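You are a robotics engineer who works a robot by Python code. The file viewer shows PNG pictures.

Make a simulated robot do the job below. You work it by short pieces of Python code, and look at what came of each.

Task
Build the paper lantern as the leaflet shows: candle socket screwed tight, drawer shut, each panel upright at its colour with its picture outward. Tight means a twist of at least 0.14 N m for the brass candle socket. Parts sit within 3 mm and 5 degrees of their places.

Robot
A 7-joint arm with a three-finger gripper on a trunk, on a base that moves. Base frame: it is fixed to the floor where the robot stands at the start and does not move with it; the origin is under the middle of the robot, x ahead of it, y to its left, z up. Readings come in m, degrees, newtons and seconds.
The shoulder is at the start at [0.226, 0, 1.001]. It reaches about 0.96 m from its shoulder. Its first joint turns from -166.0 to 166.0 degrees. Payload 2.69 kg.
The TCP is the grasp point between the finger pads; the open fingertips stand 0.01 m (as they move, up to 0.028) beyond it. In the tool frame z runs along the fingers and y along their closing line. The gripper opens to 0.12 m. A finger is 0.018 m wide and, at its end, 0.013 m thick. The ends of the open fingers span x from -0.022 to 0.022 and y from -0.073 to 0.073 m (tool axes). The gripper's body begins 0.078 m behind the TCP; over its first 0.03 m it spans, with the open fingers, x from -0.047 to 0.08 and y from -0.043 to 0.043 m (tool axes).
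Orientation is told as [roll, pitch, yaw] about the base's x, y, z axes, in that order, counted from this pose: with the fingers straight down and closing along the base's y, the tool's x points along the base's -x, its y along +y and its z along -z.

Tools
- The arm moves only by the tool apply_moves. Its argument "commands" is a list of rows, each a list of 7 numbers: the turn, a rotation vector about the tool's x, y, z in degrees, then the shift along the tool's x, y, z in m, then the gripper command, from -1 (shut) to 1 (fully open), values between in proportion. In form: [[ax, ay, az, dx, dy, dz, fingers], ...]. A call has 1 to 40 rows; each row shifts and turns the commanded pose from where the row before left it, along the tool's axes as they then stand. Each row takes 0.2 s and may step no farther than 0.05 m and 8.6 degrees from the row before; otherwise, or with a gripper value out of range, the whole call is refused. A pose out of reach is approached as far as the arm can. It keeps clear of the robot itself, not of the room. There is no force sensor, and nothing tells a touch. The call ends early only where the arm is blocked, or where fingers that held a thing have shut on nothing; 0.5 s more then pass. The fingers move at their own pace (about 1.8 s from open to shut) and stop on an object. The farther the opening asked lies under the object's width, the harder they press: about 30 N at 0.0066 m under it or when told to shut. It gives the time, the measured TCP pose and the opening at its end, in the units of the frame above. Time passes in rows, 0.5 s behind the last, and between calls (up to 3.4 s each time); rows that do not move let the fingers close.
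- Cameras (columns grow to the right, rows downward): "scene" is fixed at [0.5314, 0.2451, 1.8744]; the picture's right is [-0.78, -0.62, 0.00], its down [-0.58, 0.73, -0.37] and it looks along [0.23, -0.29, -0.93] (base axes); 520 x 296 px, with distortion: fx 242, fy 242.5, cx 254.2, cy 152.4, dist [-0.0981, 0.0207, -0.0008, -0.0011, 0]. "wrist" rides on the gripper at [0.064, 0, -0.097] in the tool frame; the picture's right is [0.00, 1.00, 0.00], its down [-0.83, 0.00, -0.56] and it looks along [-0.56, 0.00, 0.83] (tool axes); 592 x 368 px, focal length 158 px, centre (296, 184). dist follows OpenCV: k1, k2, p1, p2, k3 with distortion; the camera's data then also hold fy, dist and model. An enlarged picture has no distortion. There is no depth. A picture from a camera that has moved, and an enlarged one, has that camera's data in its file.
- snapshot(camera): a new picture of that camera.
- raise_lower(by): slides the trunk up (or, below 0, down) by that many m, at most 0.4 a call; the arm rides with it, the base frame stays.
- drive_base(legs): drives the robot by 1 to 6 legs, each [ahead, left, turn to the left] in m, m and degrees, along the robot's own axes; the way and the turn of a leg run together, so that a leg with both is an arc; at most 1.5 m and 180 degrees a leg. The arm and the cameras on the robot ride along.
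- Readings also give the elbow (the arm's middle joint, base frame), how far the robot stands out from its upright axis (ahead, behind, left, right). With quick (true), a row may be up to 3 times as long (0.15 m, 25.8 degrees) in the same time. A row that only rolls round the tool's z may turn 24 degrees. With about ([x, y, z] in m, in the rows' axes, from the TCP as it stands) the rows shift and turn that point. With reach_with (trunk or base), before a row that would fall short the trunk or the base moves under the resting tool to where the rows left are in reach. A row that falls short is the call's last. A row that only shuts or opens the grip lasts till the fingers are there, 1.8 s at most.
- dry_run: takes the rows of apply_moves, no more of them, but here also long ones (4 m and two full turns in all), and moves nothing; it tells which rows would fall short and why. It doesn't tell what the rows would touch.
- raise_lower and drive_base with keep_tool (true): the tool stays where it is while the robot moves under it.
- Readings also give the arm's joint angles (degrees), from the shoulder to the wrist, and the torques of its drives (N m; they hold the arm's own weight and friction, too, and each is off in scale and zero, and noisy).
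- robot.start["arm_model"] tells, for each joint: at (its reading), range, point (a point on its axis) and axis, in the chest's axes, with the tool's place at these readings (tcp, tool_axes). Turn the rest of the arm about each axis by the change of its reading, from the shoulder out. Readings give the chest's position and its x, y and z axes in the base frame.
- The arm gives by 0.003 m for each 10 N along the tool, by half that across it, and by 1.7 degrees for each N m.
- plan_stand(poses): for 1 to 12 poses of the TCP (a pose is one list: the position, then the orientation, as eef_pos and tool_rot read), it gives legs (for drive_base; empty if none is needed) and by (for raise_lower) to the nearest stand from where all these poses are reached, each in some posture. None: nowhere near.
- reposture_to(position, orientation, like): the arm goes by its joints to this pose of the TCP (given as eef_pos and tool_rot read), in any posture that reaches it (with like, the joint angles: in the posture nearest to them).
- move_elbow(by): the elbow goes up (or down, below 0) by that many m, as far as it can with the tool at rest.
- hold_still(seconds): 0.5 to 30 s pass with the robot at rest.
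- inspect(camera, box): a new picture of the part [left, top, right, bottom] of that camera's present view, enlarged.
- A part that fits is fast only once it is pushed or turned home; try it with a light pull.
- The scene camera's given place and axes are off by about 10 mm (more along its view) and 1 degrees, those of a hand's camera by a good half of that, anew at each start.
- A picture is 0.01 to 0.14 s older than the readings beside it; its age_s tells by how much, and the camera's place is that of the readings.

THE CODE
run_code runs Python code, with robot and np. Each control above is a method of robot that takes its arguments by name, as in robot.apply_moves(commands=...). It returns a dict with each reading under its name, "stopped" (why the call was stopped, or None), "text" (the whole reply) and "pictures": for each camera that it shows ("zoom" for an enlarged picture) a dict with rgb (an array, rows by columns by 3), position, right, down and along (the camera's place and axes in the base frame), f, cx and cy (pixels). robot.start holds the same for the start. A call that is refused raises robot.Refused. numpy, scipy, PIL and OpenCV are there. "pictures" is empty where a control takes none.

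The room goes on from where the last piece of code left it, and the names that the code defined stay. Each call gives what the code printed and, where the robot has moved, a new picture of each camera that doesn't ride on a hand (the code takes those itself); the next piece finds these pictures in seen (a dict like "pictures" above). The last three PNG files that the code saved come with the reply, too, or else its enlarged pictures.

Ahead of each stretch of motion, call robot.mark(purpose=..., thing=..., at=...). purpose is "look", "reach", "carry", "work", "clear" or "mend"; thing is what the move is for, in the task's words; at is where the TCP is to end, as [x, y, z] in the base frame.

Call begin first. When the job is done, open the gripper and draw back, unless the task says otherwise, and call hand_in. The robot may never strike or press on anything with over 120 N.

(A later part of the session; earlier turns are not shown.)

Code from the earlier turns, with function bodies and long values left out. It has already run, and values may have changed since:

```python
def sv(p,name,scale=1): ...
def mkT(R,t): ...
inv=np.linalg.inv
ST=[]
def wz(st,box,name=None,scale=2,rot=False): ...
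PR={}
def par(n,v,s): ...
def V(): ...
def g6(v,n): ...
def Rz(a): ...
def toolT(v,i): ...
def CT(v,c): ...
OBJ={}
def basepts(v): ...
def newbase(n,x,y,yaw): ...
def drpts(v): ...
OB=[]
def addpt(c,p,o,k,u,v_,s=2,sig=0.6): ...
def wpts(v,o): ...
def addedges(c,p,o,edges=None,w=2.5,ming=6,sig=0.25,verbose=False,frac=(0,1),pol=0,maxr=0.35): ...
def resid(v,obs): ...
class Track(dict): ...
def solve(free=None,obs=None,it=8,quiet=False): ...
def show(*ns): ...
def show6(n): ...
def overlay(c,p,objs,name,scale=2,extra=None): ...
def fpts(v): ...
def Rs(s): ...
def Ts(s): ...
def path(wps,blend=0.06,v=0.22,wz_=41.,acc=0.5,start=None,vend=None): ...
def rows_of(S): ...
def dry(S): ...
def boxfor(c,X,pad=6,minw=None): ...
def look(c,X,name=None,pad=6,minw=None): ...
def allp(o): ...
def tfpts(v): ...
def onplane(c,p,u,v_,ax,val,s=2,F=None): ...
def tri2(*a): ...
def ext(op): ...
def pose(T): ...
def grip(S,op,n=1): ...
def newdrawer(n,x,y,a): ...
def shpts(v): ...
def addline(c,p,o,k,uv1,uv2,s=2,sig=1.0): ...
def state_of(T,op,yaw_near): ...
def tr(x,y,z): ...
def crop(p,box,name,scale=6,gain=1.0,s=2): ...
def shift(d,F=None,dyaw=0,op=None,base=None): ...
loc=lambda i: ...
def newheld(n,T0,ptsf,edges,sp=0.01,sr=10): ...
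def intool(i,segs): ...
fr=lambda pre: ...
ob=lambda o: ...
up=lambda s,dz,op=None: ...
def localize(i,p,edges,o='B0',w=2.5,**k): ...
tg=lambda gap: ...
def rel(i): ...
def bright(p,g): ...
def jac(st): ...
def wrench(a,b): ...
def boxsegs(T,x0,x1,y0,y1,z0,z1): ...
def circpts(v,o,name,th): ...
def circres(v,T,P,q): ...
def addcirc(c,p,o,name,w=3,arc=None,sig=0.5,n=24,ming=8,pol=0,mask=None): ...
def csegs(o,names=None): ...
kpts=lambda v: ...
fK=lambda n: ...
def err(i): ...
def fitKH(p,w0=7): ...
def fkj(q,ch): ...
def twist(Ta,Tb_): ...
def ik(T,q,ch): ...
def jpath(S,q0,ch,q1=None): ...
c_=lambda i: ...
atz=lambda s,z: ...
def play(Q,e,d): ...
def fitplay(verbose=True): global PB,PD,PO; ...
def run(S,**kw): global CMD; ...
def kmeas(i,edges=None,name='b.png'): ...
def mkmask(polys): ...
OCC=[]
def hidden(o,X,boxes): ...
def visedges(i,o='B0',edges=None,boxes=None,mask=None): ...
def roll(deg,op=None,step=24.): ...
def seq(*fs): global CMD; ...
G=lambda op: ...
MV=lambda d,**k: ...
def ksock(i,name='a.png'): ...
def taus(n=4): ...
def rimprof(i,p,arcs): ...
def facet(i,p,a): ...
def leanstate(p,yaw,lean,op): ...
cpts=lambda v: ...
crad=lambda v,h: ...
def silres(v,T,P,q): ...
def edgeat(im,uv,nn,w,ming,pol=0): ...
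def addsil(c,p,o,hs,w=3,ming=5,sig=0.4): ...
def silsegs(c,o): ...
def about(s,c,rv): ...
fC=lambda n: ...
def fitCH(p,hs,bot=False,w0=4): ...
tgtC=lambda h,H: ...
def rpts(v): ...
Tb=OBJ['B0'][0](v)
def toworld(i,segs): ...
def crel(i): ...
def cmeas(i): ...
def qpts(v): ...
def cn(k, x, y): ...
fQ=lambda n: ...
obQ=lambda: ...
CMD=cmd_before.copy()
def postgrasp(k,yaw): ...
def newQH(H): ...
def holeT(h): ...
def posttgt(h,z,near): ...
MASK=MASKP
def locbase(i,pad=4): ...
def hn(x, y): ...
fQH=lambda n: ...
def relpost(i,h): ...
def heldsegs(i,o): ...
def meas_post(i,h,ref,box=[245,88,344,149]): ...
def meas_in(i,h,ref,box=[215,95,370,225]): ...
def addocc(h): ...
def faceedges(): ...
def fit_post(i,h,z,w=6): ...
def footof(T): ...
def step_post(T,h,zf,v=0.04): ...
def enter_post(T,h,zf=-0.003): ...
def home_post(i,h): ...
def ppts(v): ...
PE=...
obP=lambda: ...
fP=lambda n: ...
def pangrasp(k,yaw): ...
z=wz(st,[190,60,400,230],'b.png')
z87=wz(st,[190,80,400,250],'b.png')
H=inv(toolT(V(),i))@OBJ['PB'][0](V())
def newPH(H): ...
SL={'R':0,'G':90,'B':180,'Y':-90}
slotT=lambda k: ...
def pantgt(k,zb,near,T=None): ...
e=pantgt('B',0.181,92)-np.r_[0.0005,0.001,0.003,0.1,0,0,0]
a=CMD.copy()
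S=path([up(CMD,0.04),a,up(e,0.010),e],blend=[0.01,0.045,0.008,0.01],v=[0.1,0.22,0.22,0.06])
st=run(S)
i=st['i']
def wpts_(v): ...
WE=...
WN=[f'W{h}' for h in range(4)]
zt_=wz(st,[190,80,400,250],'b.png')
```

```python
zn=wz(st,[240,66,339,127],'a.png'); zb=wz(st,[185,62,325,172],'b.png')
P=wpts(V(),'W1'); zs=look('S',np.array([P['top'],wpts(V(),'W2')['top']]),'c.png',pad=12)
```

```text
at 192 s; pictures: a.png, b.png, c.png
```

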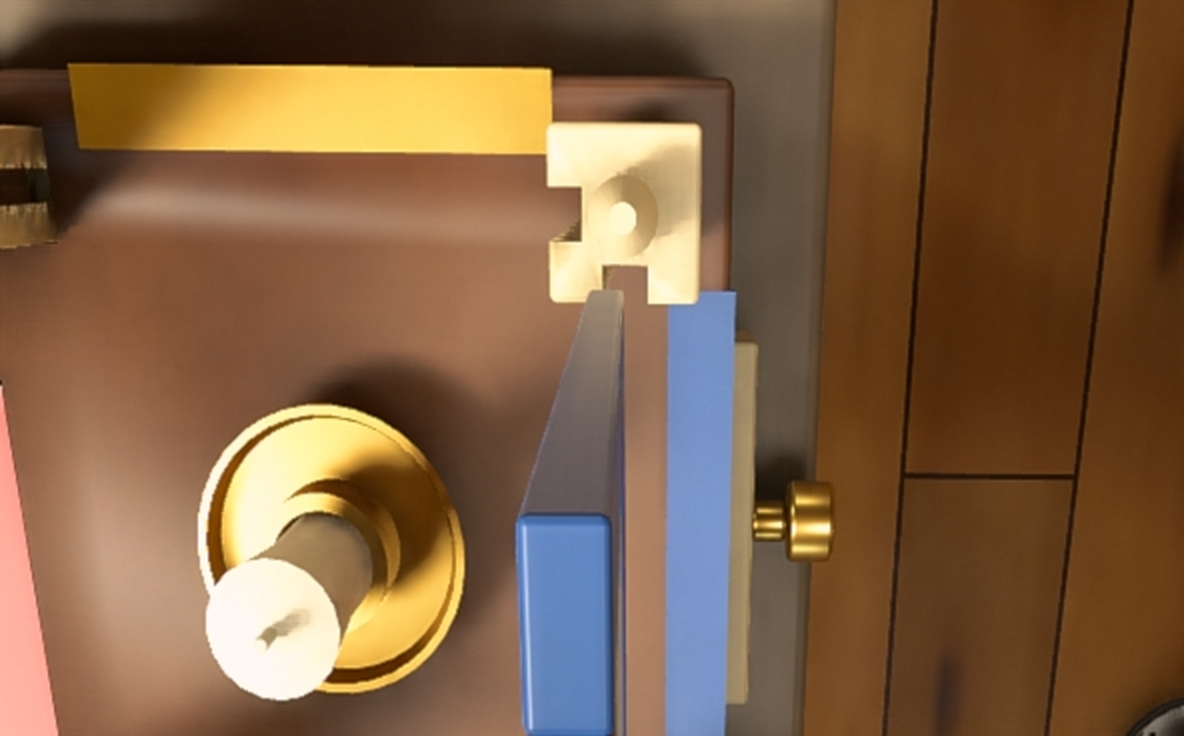

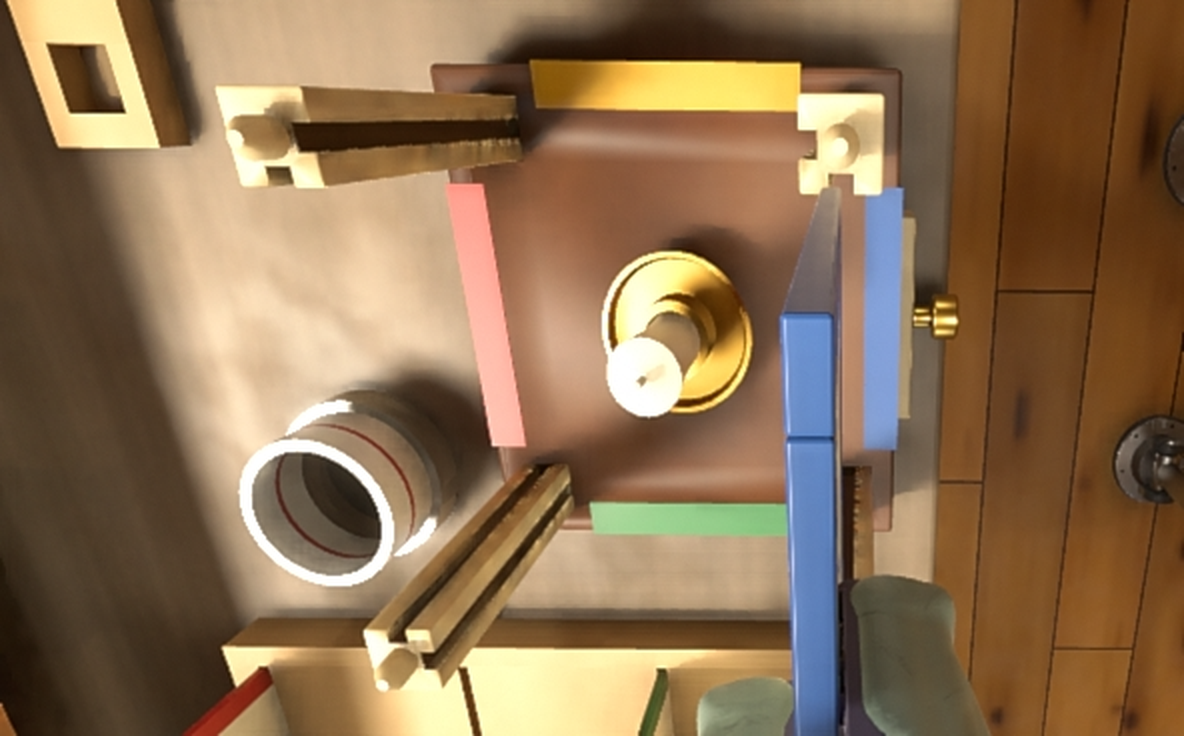

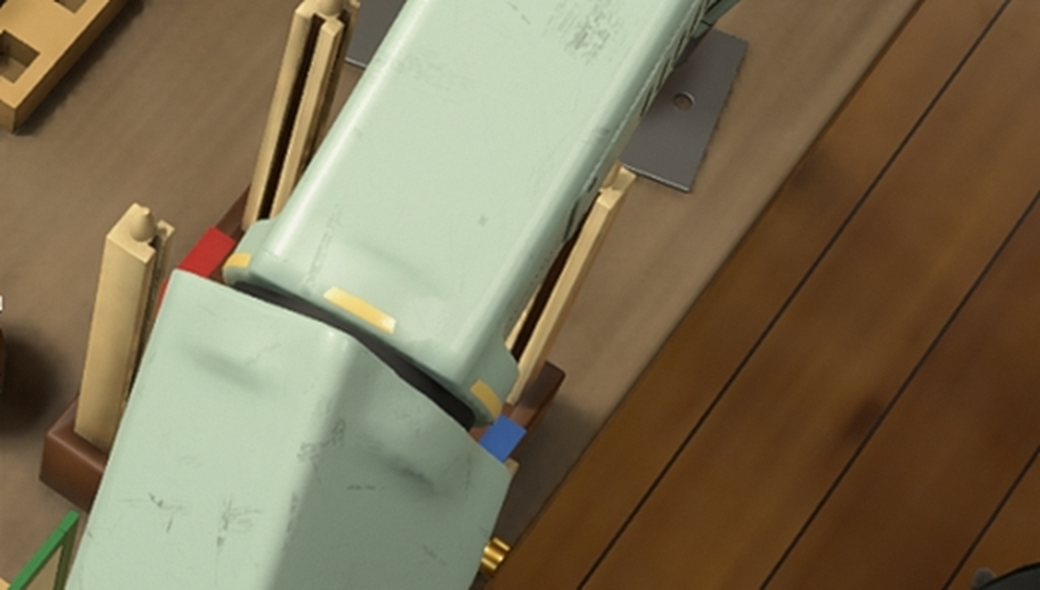

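```python
MASK0=MASK.copy()
MASKN=mkmask([[(566,215),(578,178),(588,178),(588,295),(616,297),(628,355),(660,362),(662,395),(740,540),(765,625),(350,640),(490,425),(495,398),(525,390),(542,328),(567,326)]])
def pkeys():
    P=wpts(V(),'PH'); n='+' if P['tf+'][0]>0 else '-'; f='-' if n=='+' else '+'; r='f' if P['tf+'][1]>P['tk+'][1] else 'k'; l='k' if r=='f' else 'f'
    return n,f,l,r
def locb(i,p): localize(i,p,visedges(i,mask=MASKN,edges=OBJ['B0'][2][:16]),w=4)
n,f,l,r=pkeys(); print(n,f,l,r)
for k,uv in [('b'+l+n,(588,290)),('b'+r+n,(623.5,290)),('t'+l+n,(516,514)),('t'+r+n,(611,514))]: addpt('T',zn,'PH',k,*uv)
for k,uv in [('t'+l+f,(561,714)),('t'+r+f,(581,714))]: addpt('T',zt_,'PH',k,*uv)
fPH=lambda n:n.startswith('PH_')
solve(fPH,ob('PH'))
print(addedges('T',zt_,'PH',[('t'+l+n,'t'+l+f,(0.03,0.25)),('t'+l+f,'t'+l+n,(0.02,0.25)),('t'+r+f,'t'+r+n,(0.01,0.12))],w=2,verbose=True))
solve(fPH,ob('PH'))
inh=lambda o:print(o,np.round(g6(V(),o+'_')*np.r_[1e3,1e3,1e3,57.3,57.3,57.3],2))
inh('PH')
locb(88,zb)
fW=lambda n:n[:3] in('W0_','W1_','W2_','W3_') or n in('qD',)
obW=lambda:[q for q in OB if q['o'] in WN]
addpt(88,zn,'W2','tip',623,217); addpt(88,zb,'W3','tip',234,137); addpt(88,zb,'W0','tip',383,685)
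solve(fW,obW())
for w in (3,1.5):
    print(addedges(88,zn,'W2',w=w,frac=(0.15,0.85)),addedges(88,zb,'W3',WE[:2],w=w,frac=(0.15,0.85))); solve(fW,obW())
for o in WN: inh(o)
print(V()['qD'])
def relpan(i,k,T0=None):
    v=V(); T=inv(slotT(k) if T0 is None else T0)@toolT(v,i)@OBJ['PH'][0](v)
    c=[(T@np.r_[0,s*v['pW'],-v['pH'],1])[:3] for s in(-1,1)]
    print('bottom-',np.round(c[0]*1e3,2),'bottom+',np.round(c[1]*1e3,2),'top',np.round(T[:3,3]*1e3,2),'yaw %.2f'%np.degrees(np.arctan2(T[1,0],T[0,0]))); return T
def grooves(k):
    v=V(); out=[]
    for o in WN:
        P=wpts(v,o)
        for g in('gx','gy'):
            c=(inv(slotT(k))@np.r_[(P[g+'d-']+P[g+'d+'])/2,1])[:3]
            if abs(c[0])<0.003 and abs(c[1])<0.058: out.append((c[1],o,c))
    out.sort(key=lambda t:t[0]); print('grooves',[(o,np.round(c*1e3,2)) for _,o,c in out]); return out[0][2],out[1][2]
T=relpan(88,'B'); g=grooves('B'); print(err(88))
overlay(88,zn,['B0']+WN,'a.png',extra=heldsegs(88,'PH'));overlay(88,zb,['B0']+WN,'b.png',extra=heldsegs(88,'PH'))
```

```text
+ - k f
rms 0.43 n 12 last step 7.48e-06
('tk+', 'tk-', (0.03, 0.25)) (41.4, 0.21)
('tk-', 'tk+', (0.02, 0.25)) (62.2, 0.13)
('tf-', 'tf+', (0.01, 0.12)) (52.0, 0.19)
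3
rms 0.71 n 18 last step 0.000207
PH [ 0.29 -0.17  1.2   0.06  0.71 -0.05]
rms 0.56 n 28 last step 5.62e-05
edges 14 tool (array([ 0.6581, -0.278 ,  1.1604]), array([ 0.03, -0.03, 92.05]))
rms 0.06 n 6 last step 7.49e-10
12 2
rms 1.09 n 34 last step 0.0031
12 2
rms 1.10 n 34 last step 0.00244
W0 [ 0.03 -0.34  0.01  0.    0.    0.  ]
W1 [0. 0. 0. 0. 0. 0.]
W2 [ 0.15  0.32  0.61  0.01 -0.01  0.05]
W3 [ 0.02 -0.43  0.01 -0.   -0.   -0.08]
0.003777134056798176
bottom- [ -1.55 -54.12 183.16] bottom+ [ -1.84  53.09 183.2 ] top [  0.18  -0.58 341.17] yaw 0.16
grooves [('W1', array([ -0.  , -54.96, 160.3 ])), ('W2', array([ -0.14,  54.64, 160.91]))]
[0.0006 0.0014 0.004  0.3015 0.0296 0.0303 0.    ]
at 192 s; pictures: a.png, b.png
```

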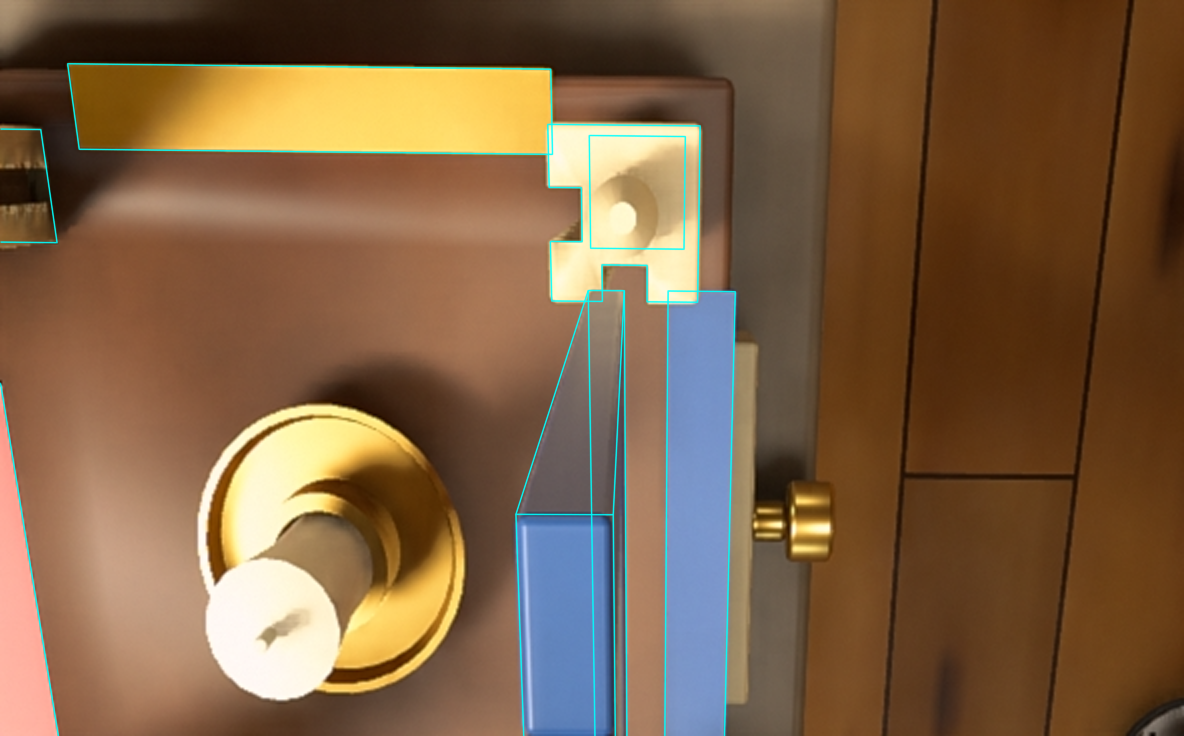

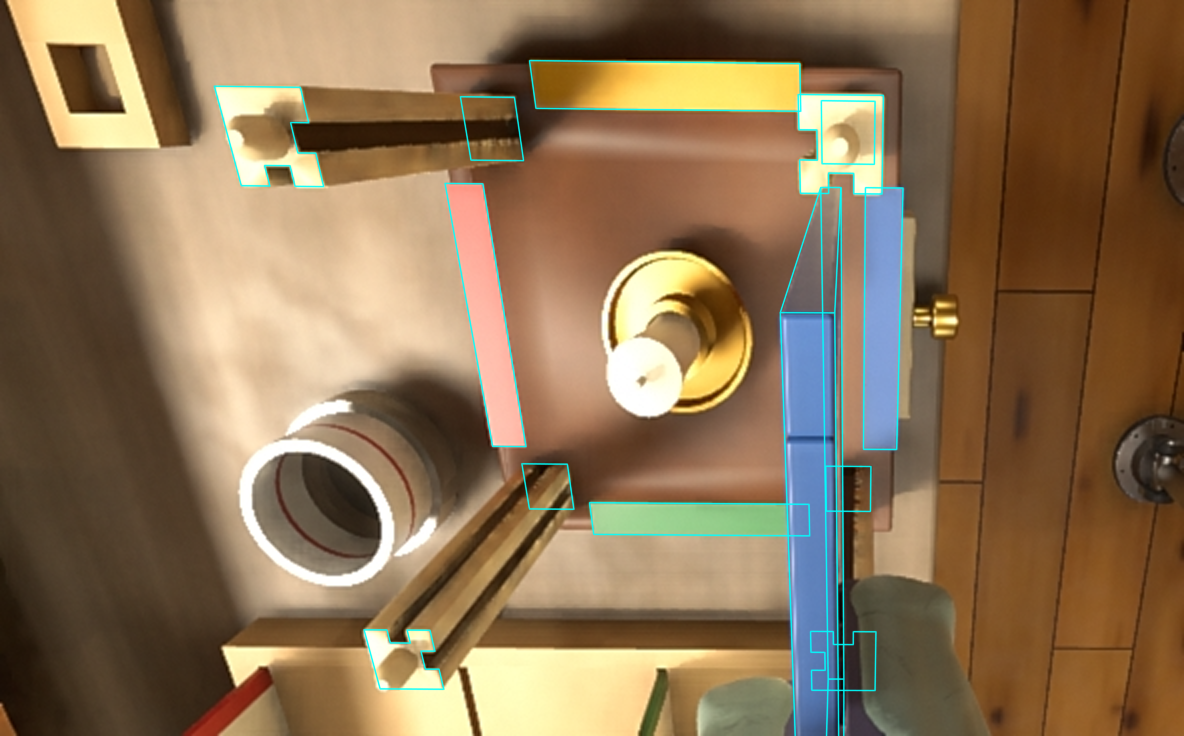

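```python
def meas_pan(i,k,ref,near):
    global zn,zb
    st=ST[i]; zn=wz(st,[240,66,339,127]); zb=look(i,allp('B0'),pad=4); locb(i,zb)
    # tie the station to the near post's top as well
    for w in (3,1.5):
        n=addedges(i,zn,near,WE[:2],w=w,frac=(0.15,0.85)); solve(loc(i),[q for q in OB if q['c']==i],quiet=True)
    T=relpan(i,k); grooves(k); print(n,'F',np.round(wrench(ST[i],ST[ref]),2),'err',err(i))
    overlay(i,zn,['B0']+WN,'c.png',extra=heldsegs(i,'PH')); sv(zn,'b.png',2); return T
er=err(88); er[1]-=0.0003; er[2]=0.003; er[3]=0.25
e=pantgt('B',0.1645,92,slotT('B')@tr(-0.0001,-0.0001,0))-er; print(e)
st=run(path([e],v=0.05)); T=meas_pan(st['i'],'B',88,'W2')
```

```text
[ 0.6578 -0.2795  1.1387 91.6461  0.0036  0.6823  0.    ]
st 89 t 192.9 stop None pos [0.6579, -0.2773, 1.1414] rot [0.7, -0.1, 92.0] | cam-> [ 0.6589 -0.2778  1.142 ] [ 0.72 -0.1  92.16] open 0.0039
   q [-56.3, 122.0, 44.4, 117.7, 37.5, 107.0, 4.4] tau [-0.97, 8.76, -7.23, -6.46, 0.02, 0.22, -0.09] elbow [0.6021, 0.0532, 1.2433] trunk 0.001
   cmd [ 0.6578 -0.2795  1.1387 91.6461  0.0036  0.6823  0.    ]
rms 0.55 n 26 last step 2.31e-05
edges 13 tool (array([ 0.6584, -0.2778,  1.1414]), array([ 0.74, -0.07, 91.99]))
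bottom- [ -0.12 -54.39 164.24] bottom+ [ -0.3   52.82 164.22] top [ -0.37  -0.75 322.23] yaw 0.10
grooves [('W1', array([ -0.  , -54.96, 160.3 ])), ('W2', array([ -0.14,  54.64, 160.91]))]
2 F [ 0.13  0.67  2.47 -0.03  0.02 -0.02] err [0.0008 0.0018 0.0027 0.3489 0.0378 0.0883 0.    ]
at 193 s; pictures: scene, c.png, b.png
```

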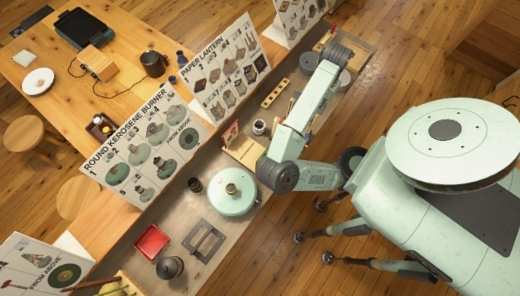

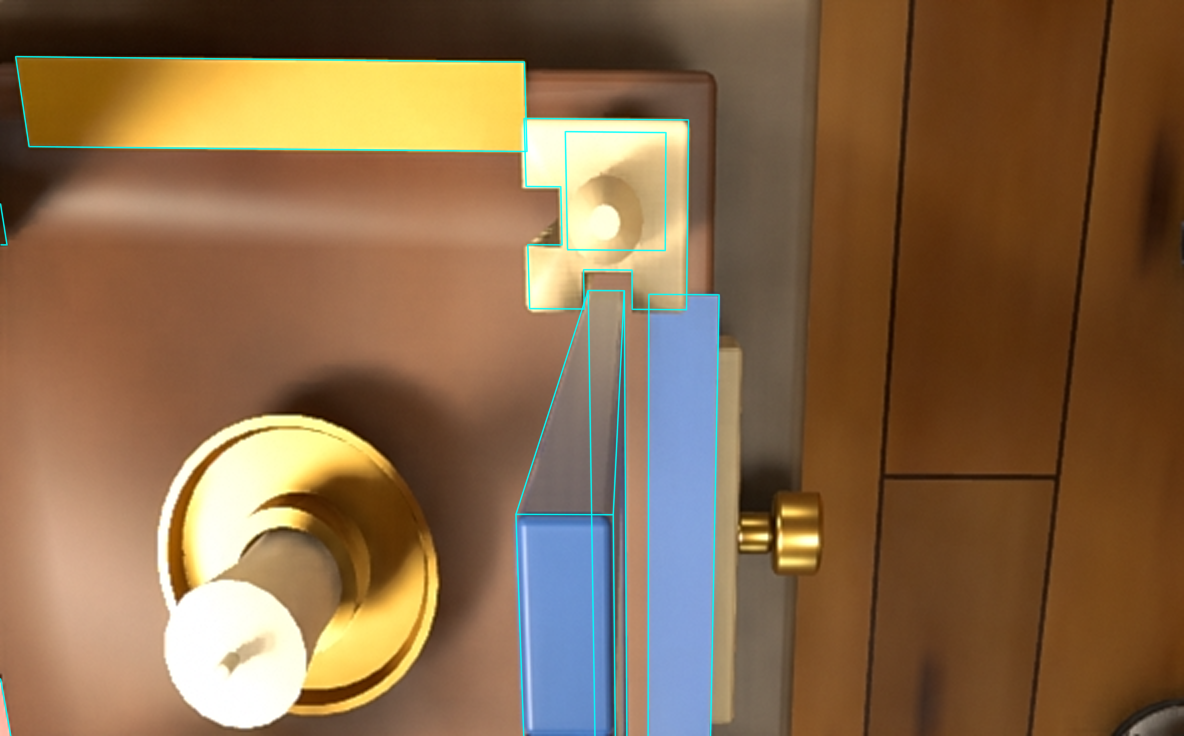

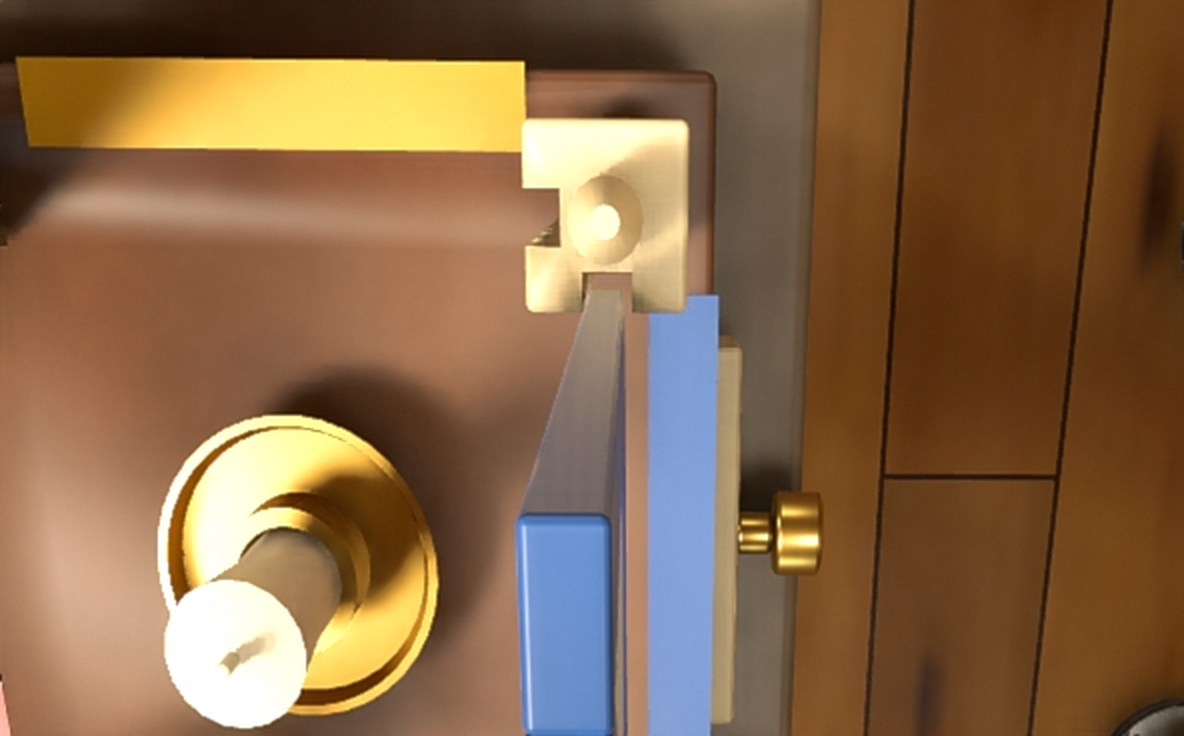

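```python
S=seq(MV([0.0001,0.0007,-0.002],F=slotT('B')),lambda:path([shift([0,0,-0.006])],v=0.015))
st=run(S); T=meas_pan(st['i'],'B',89,'W2')
```

```text
st 90 t 194.0 stop None pos [0.659, -0.28, 1.134] rot [0.7, -0.1, 92.1] | cam-> [ 0.6585 -0.2783  1.1331] [ 0.66 -0.22 92.3 ] open 0.0039
   q [-54.7, 120.1, 44.7, 119.1, 38.8, 107.1, 2.5] tau [-0.47, 10.01, -8.18, -5.69, 0.06, 0.16, -0.12] elbow [0.6094, 0.0527, 1.2384] trunk 0.001
   cmd [ 0.6577 -0.2803  1.1307 91.6461  0.0036  0.6823  0.    ]
rms 0.45 n 26 last step 8.66e-06
edges 13 tool (array([ 0.659 , -0.2793,  1.133 ]), array([ 0.72, -0.1 , 92.07]))
bottom- [ -0.6  -53.08 155.8 ] bottom+ [ -0.91  54.13 155.81] top [ -0.83   0.51 313.81] yaw 0.17
grooves [('W1', array([ -0.  , -54.96, 160.3 ])), ('W2', array([ -0.14,  54.64, 160.91]))]
2 F [-3.27 -1.39  0.3   0.28 -0.81  0.03] err [0.0014 0.0012 0.0023 0.4186 0.0184 0.0593 0.    ]
at 194 s; pictures: scene, c.png, b.png
```

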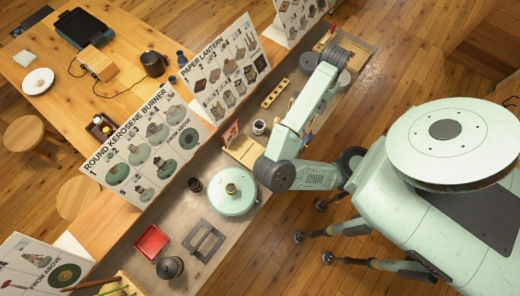

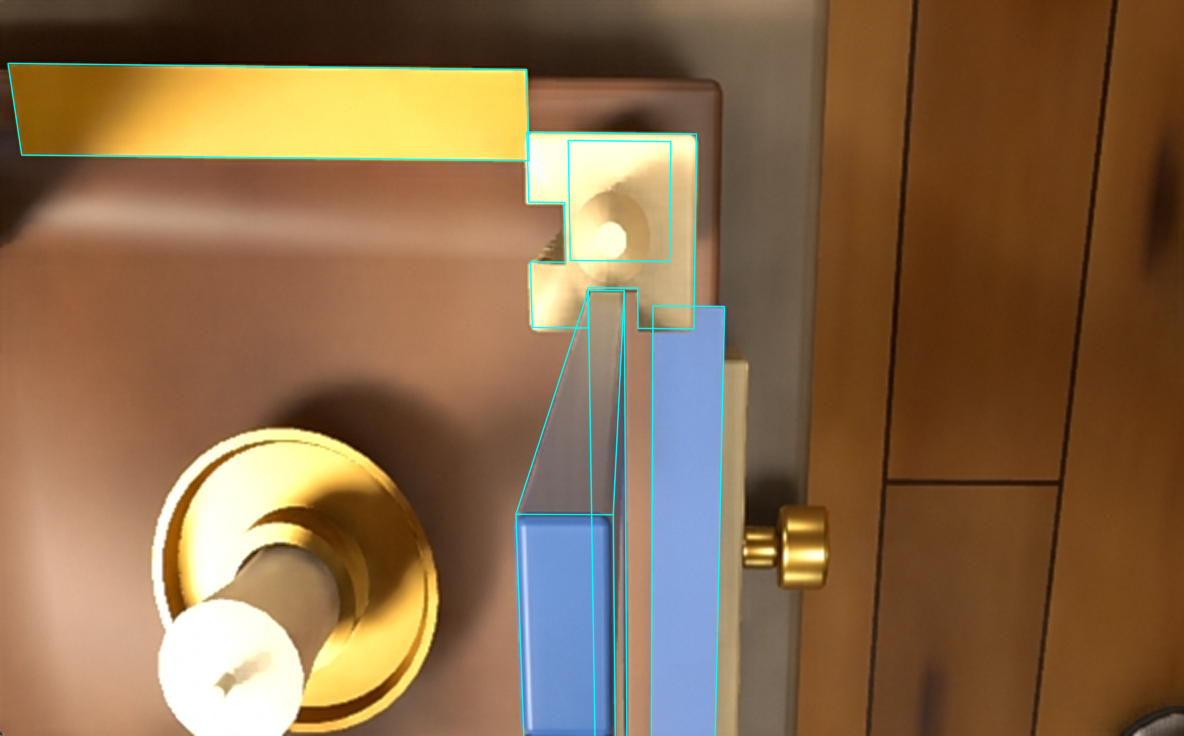

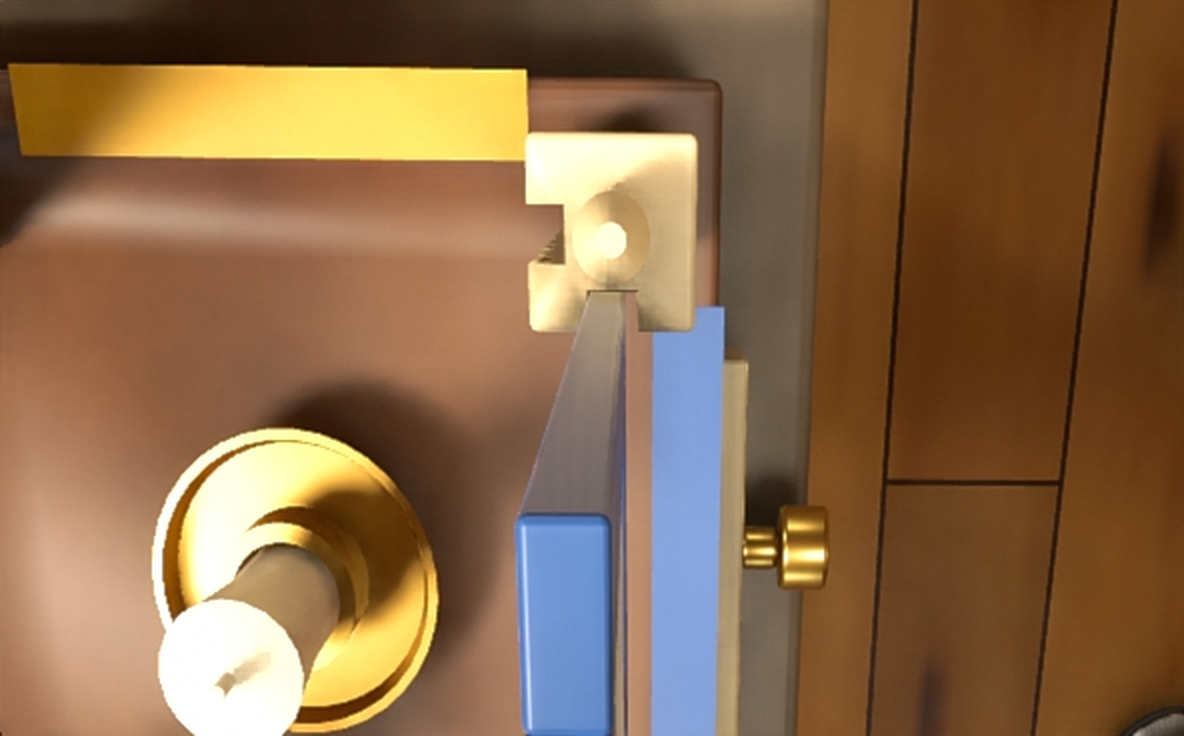

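```python
e=shift([0.0006,-0.0005,-0.1558+0.004],F=slotT('B'))
robot.mark(purpose='carry',thing='blue panel',at=[float(x) for x in e[:3]])
st=run(path([up(e,0.14),e],v=0.08)); T=meas_pan(st['i'],'B',90,'W2'); z=wz(st,[150,20,440,260]); overlay(st['i'],z,['B0']+WN,'a.png',extra=heldsegs(st['i'],'PH'))
```

```text
st 91 t 196.5 stop None pos [0.6571, -0.2797, 0.9821] rot [0.7, -0.1, 92.0] | cam-> [ 0.657  -0.279   0.9815] [ 0.72 -0.18 92.16] open 0.0039
   q [-55.6, 111.2, 59.6, 138.6, 52.8, 92.4, -1.5] tau [-1.14, 9.75, -8.54, -4.79, -0.04, 0.09, -0.15] elbow [0.6323, 0.077, 1.1823] trunk 0.001
   cmd [ 0.6571 -0.2798  0.9789 91.6461  0.0036  0.6823  0.    ]
rms 0.63 n 22 last step 5.65e-05
edges 11 tool (array([ 0.6575, -0.2795,  0.982 ]), array([ 0.65, -0.1 , 91.99]))
bottom- [  0.63 -52.84   4.96] bottom+ [ 0.49 54.36  4.97] top [  0.25   0.75 162.96] yaw 0.07
grooves [('W1', array([ -0.  , -54.96, 160.3 ])), ('W2', array([ -0.14,  54.64, 160.91]))]
2 F [-3.35  3.9  -0.84 -0.99 -0.69  0.04] err [0.0009 0.0005 0.0033 0.3239 0.0204 0.1409 0.    ]
at 197 s; pictures: scene, c.png, b.png, a.png
```

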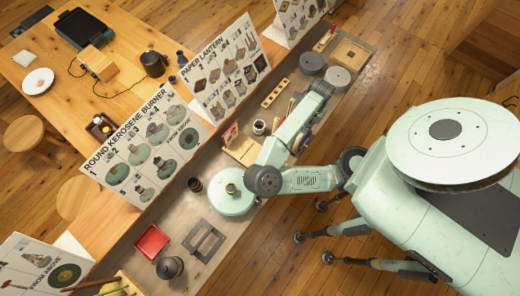

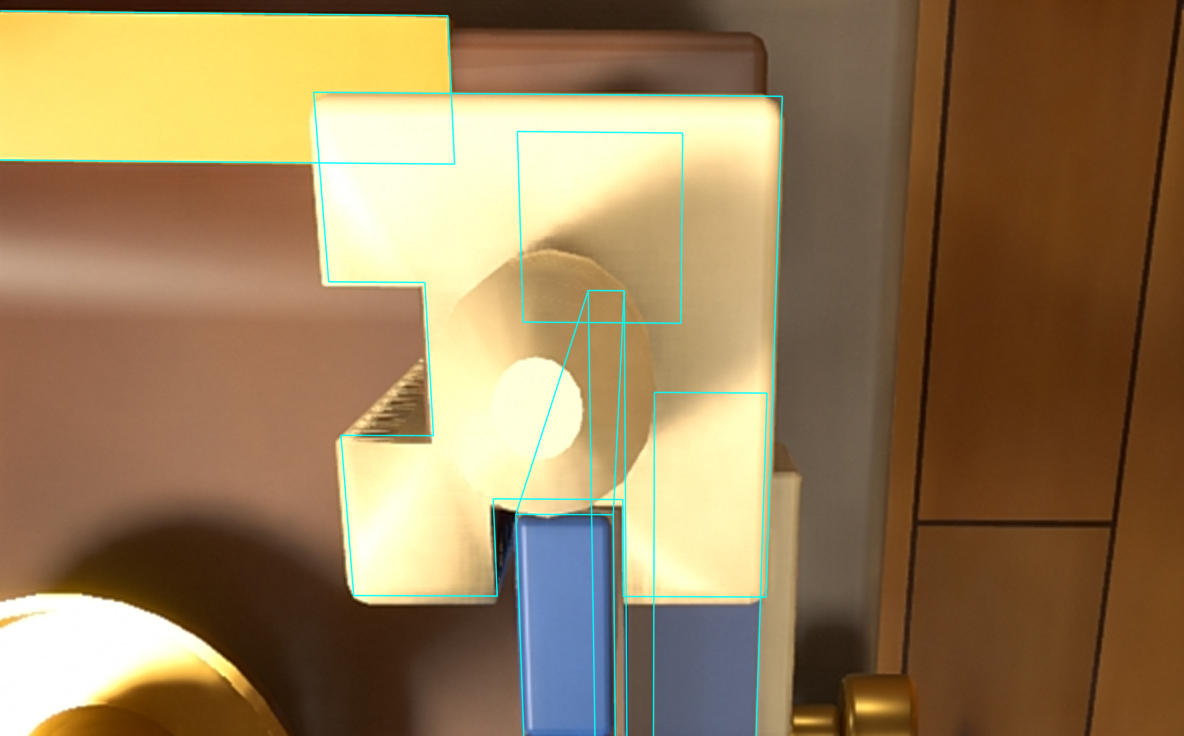

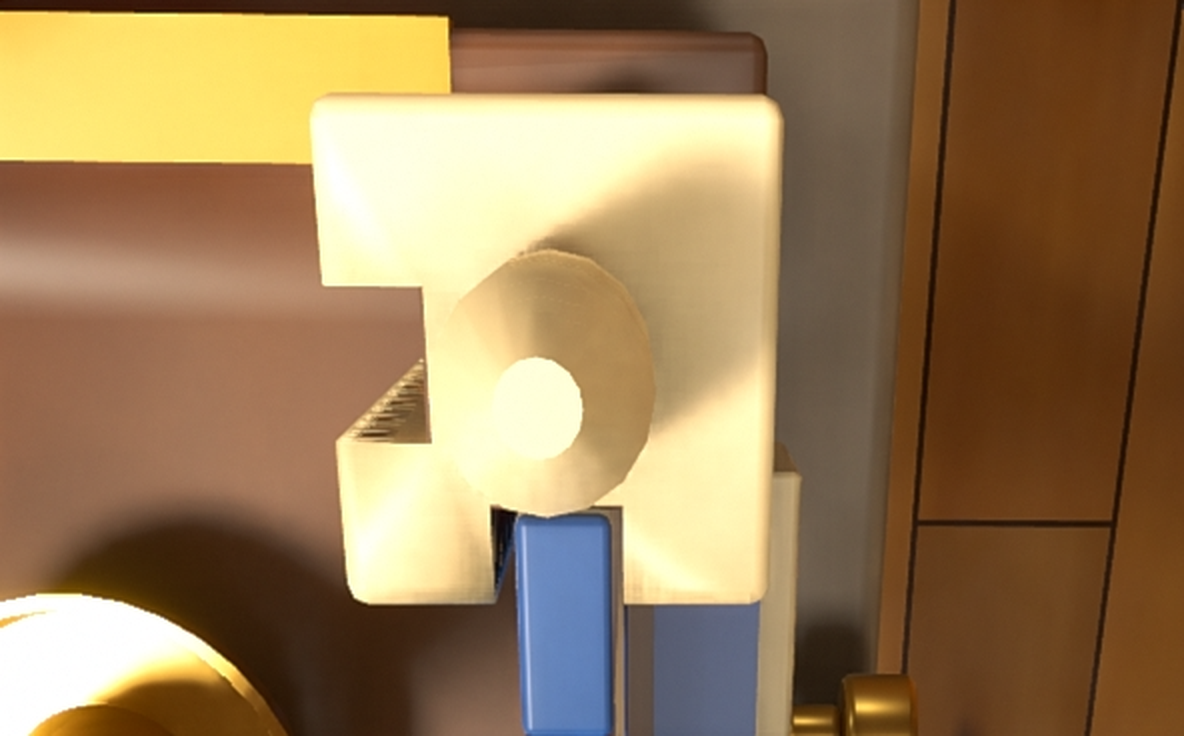

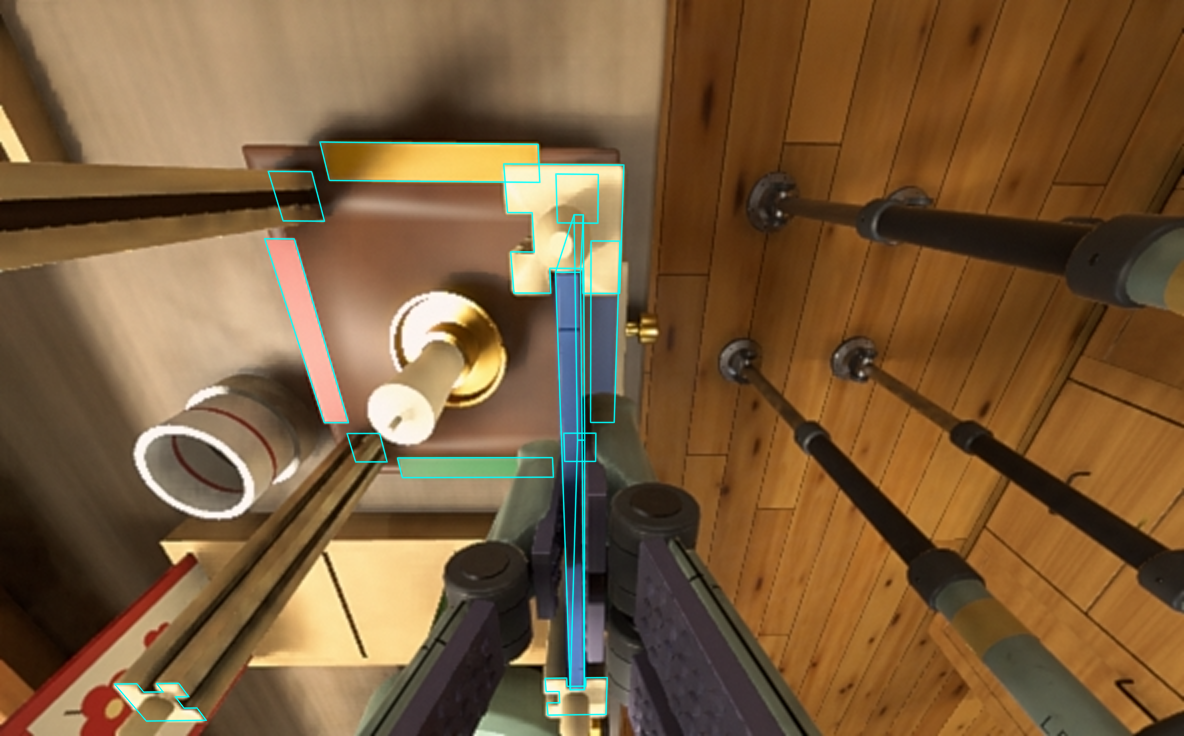

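```python
e=shift([-0.0002,-0.0005,-0.008],F=slotT('B'))
robot.mark(purpose='work',thing='blue panel',at=[float(x) for x in e[:3]])
st=run(path([e],v=0.02)); i=st['i']; T=meas_pan(i,'B',91,'W2')
z1=look(i,np.array([wpts(V(),o)[k] for o in('W0','W1') for k in('tip','t--','t++')]),pad=8); overlay(i,z1,WN,'a.png',extra=heldsegs(i,'PH')); sv(z1,'b.png',2)
```

```text
st 92 t 197.4 stop None pos [0.6578, -0.2796, 0.9799] rot [0.6, 0.0, 91.9] | cam-> [ 0.6575 -0.2786  0.9806] [ 0.53 -0.14 92.17] open 0.0039
   q [-55.7, 111.0, 59.9, 138.9, 53.4, 92.1, -1.6] tau [-1.22, 9.18, -4.34, -1.81, 0.05, 0.11, -0.2] elbow [0.629, 0.0788, 1.1824] trunk 0.001
   cmd [ 0.6573 -0.2793  0.9709 91.6461  0.0036  0.6823  0.    ]
rms 0.50 n 22 last step 6.85e-05
edges 11 tool (array([ 0.658 , -0.2793,  0.9801]), array([ 0.56,  0.  , 92.01]))
bottom- [ -0.09 -52.8    2.97] bottom+ [-0.26 54.41  3.18] top [ -0.21   0.49 161.07] yaw 0.09
grooves [('W1', array([ -0.  , -54.96, 160.3 ])), ('W2', array([ -0.14,  54.64, 160.91]))]
2 F [  1.59  -0.85 -16.29   0.22   0.32   0.05] err [ 0.0012  0.0002  0.0094  0.3401 -0.0839  0.0396  0.    ]
at 197 s; pictures: scene, c.png, a.png, b.png
```

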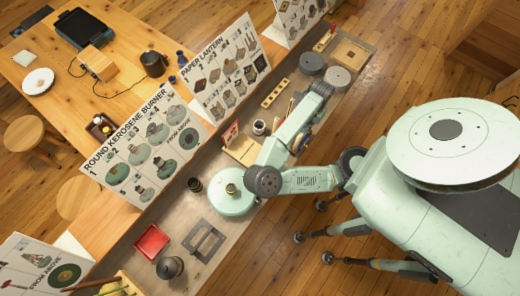

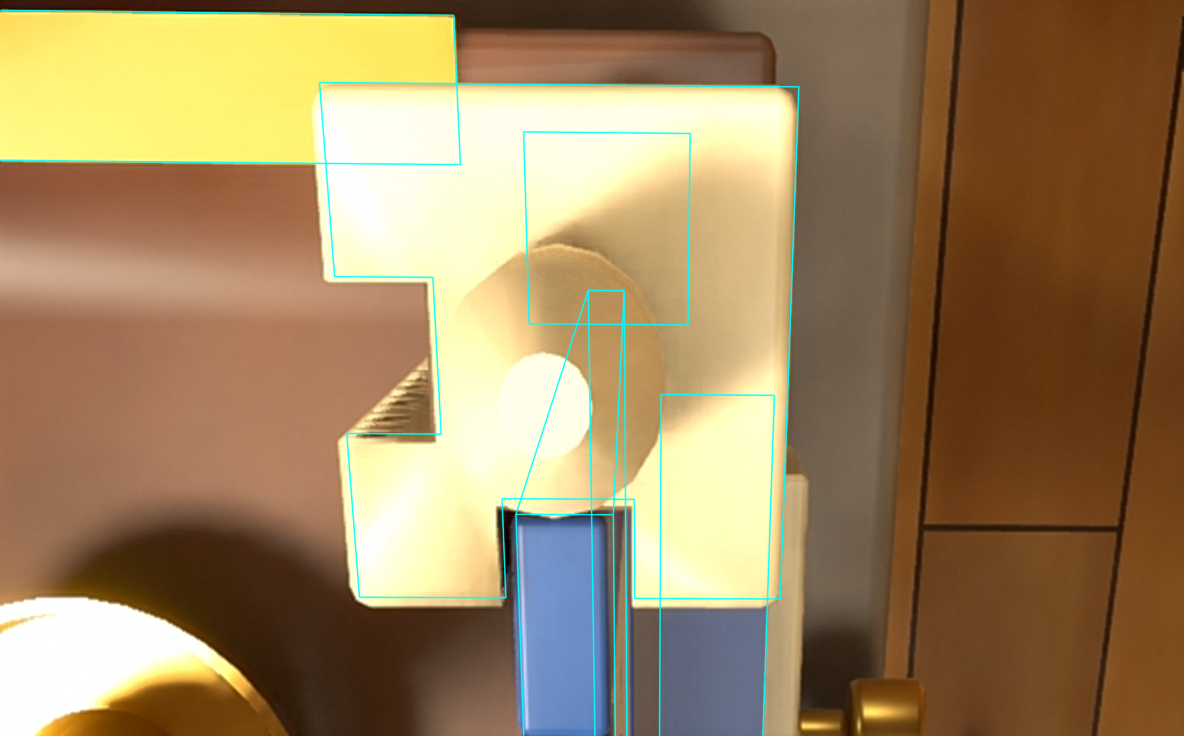

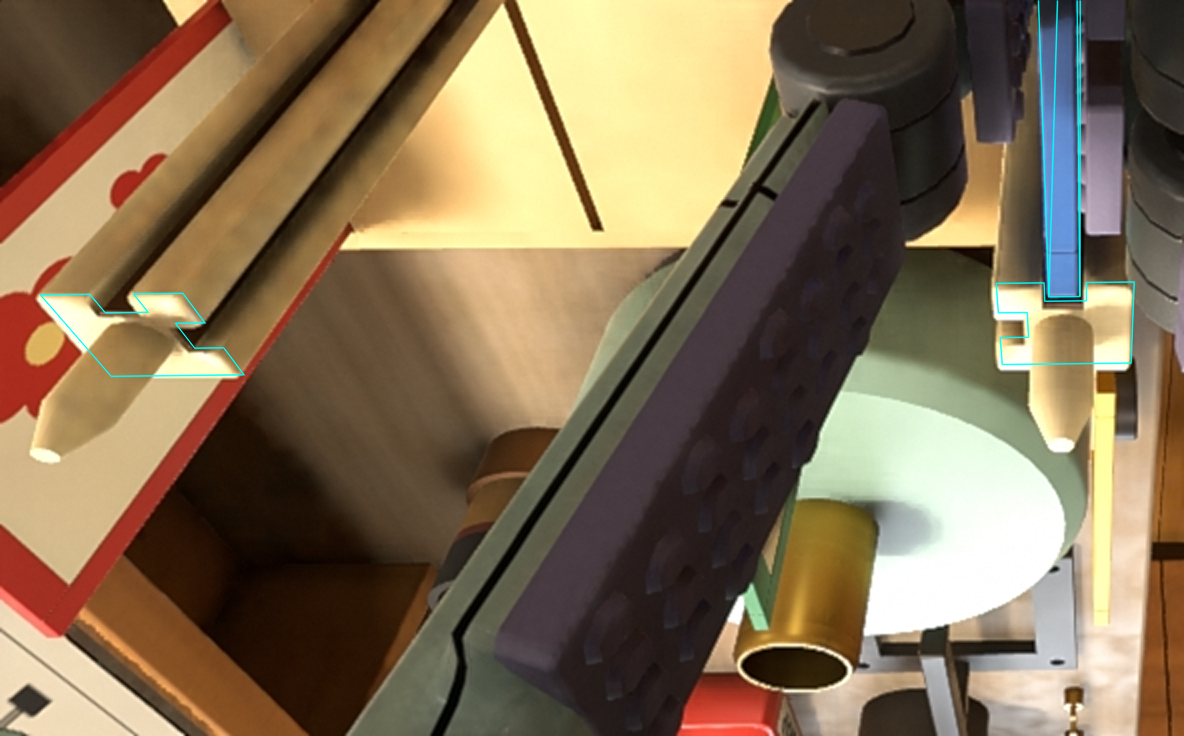

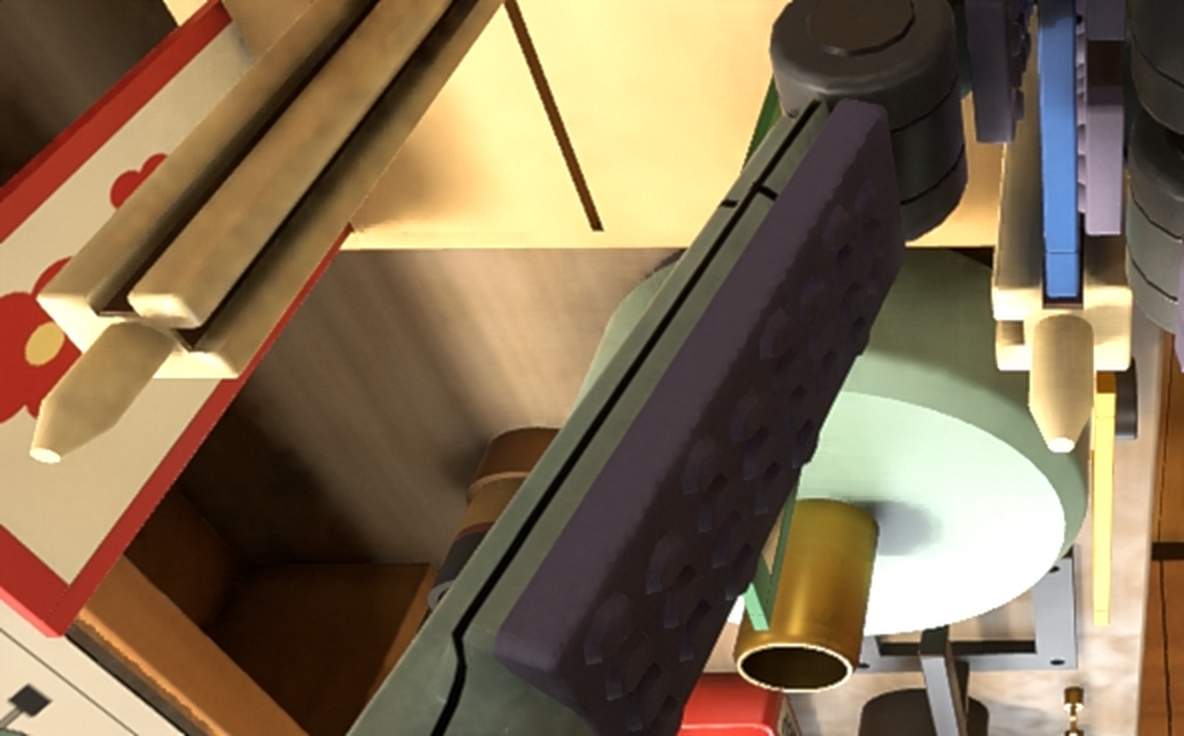

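```python
z92=z1; zn92=zn
zf=look(92,np.array([wpts(V(),'W1')['top']]),'a.png',pad=20)
PR['pH'][0]=PR['pH'][1]=0.160
robot.mark(purpose='clear',thing='blue panel',at=[float(CMD[0]),float(CMD[1]),float(CMD[2]+0.005)])
st=run(seq(MV([0,0,0.005]),G(0.024)))
def addpanocc(k): OCC.append((slotT(k),np.array([-.003,-.055,0]),np.array([.003,.055,0.161])))
addpanocc('B')
e=pangrasp('Y',90); e[3]-=0.15; e[1]-=0.002; e[2]-=0.001; print(e)
S=path([shift([0,0,0.072]),shift([0,-0.06,0.110],base=e),up(e,0.06),e],blend=[0.02,0.04,0.02,0.02]); dry(S); print(S[:,:4])
robot.mark(purpose='reach',thing='yellow panel',at=[float(x) for x in e[:3]])
st=run(S); i=st['i']
z=wz(st,[190,80,400,250],'b.png'); overlay(i,z,['PY','PG'],'c.png')
```

```text
st 93 t 198.3 stop None pos [0.6571, -0.2784, 0.9804] rot [0.6, 0.0, 91.6] | cam-> [ 0.6579 -0.278   0.9787] [ 0.61 -0.03 91.9 ] open 0.0239
   q [-56.0, 110.8, 59.8, 139.1, 53.4, 92.2, -1.3] tau [-0.66, 10.67, -8.43, -4.73, 0.0, 0.13, -0.2] elbow [0.6298, 0.0804, 1.1786] trunk 0.001
   cmd [ 0.6573 -0.2793  0.9759 91.6461  0.0036  0.6823  0.024 ]
[ 0.6443 -0.082   0.9349 91.7586  0.      0.      0.024 ]
10 rows: every row is in reach
[[ 0.6573 -0.2793  0.9759 91.6461]
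 [ 0.6573 -0.2793  0.9856 91.6461]
 [ 0.6573 -0.2793  1.0144 91.6461]
 [ 0.6557 -0.2625  1.0474 91.6598]
 [ 0.6516 -0.2196  1.0466 91.695 ]
 [ 0.6476 -0.1766  1.0456 91.7301]
 [ 0.6448 -0.1352  1.0349 91.7543]
 [ 0.6443 -0.1001  1.01   91.7586]
 [ 0.6443 -0.082   0.9734 91.7586]
 [ 0.6443 -0.082   0.9445 91.7586]
 [ 0.6443 -0.082   0.9349 91.7586]]
st 94 t 200.7 stop None pos [0.645, -0.0816, 0.9359] rot [0.1, 0.0, 91.7] | cam-> [ 0.6432 -0.0807  0.936 ] [ 0.06 -0.13 91.96] open 0.0239
   q [-99.8, 102.6, 62.8, 145.6, 60.4, 94.3, 38.4] tau [-1.15, 10.17, -8.29, -3.65, -0.04, 0.12, -0.21] elbow [0.39, 0.1731, 1.1284] trunk 0.001
   cmd [ 0.6443 -0.082   0.9349 91.7586  0.      0.      0.024 ]
at 201 s; pictures: scene, a.png, b.png, c.png
```

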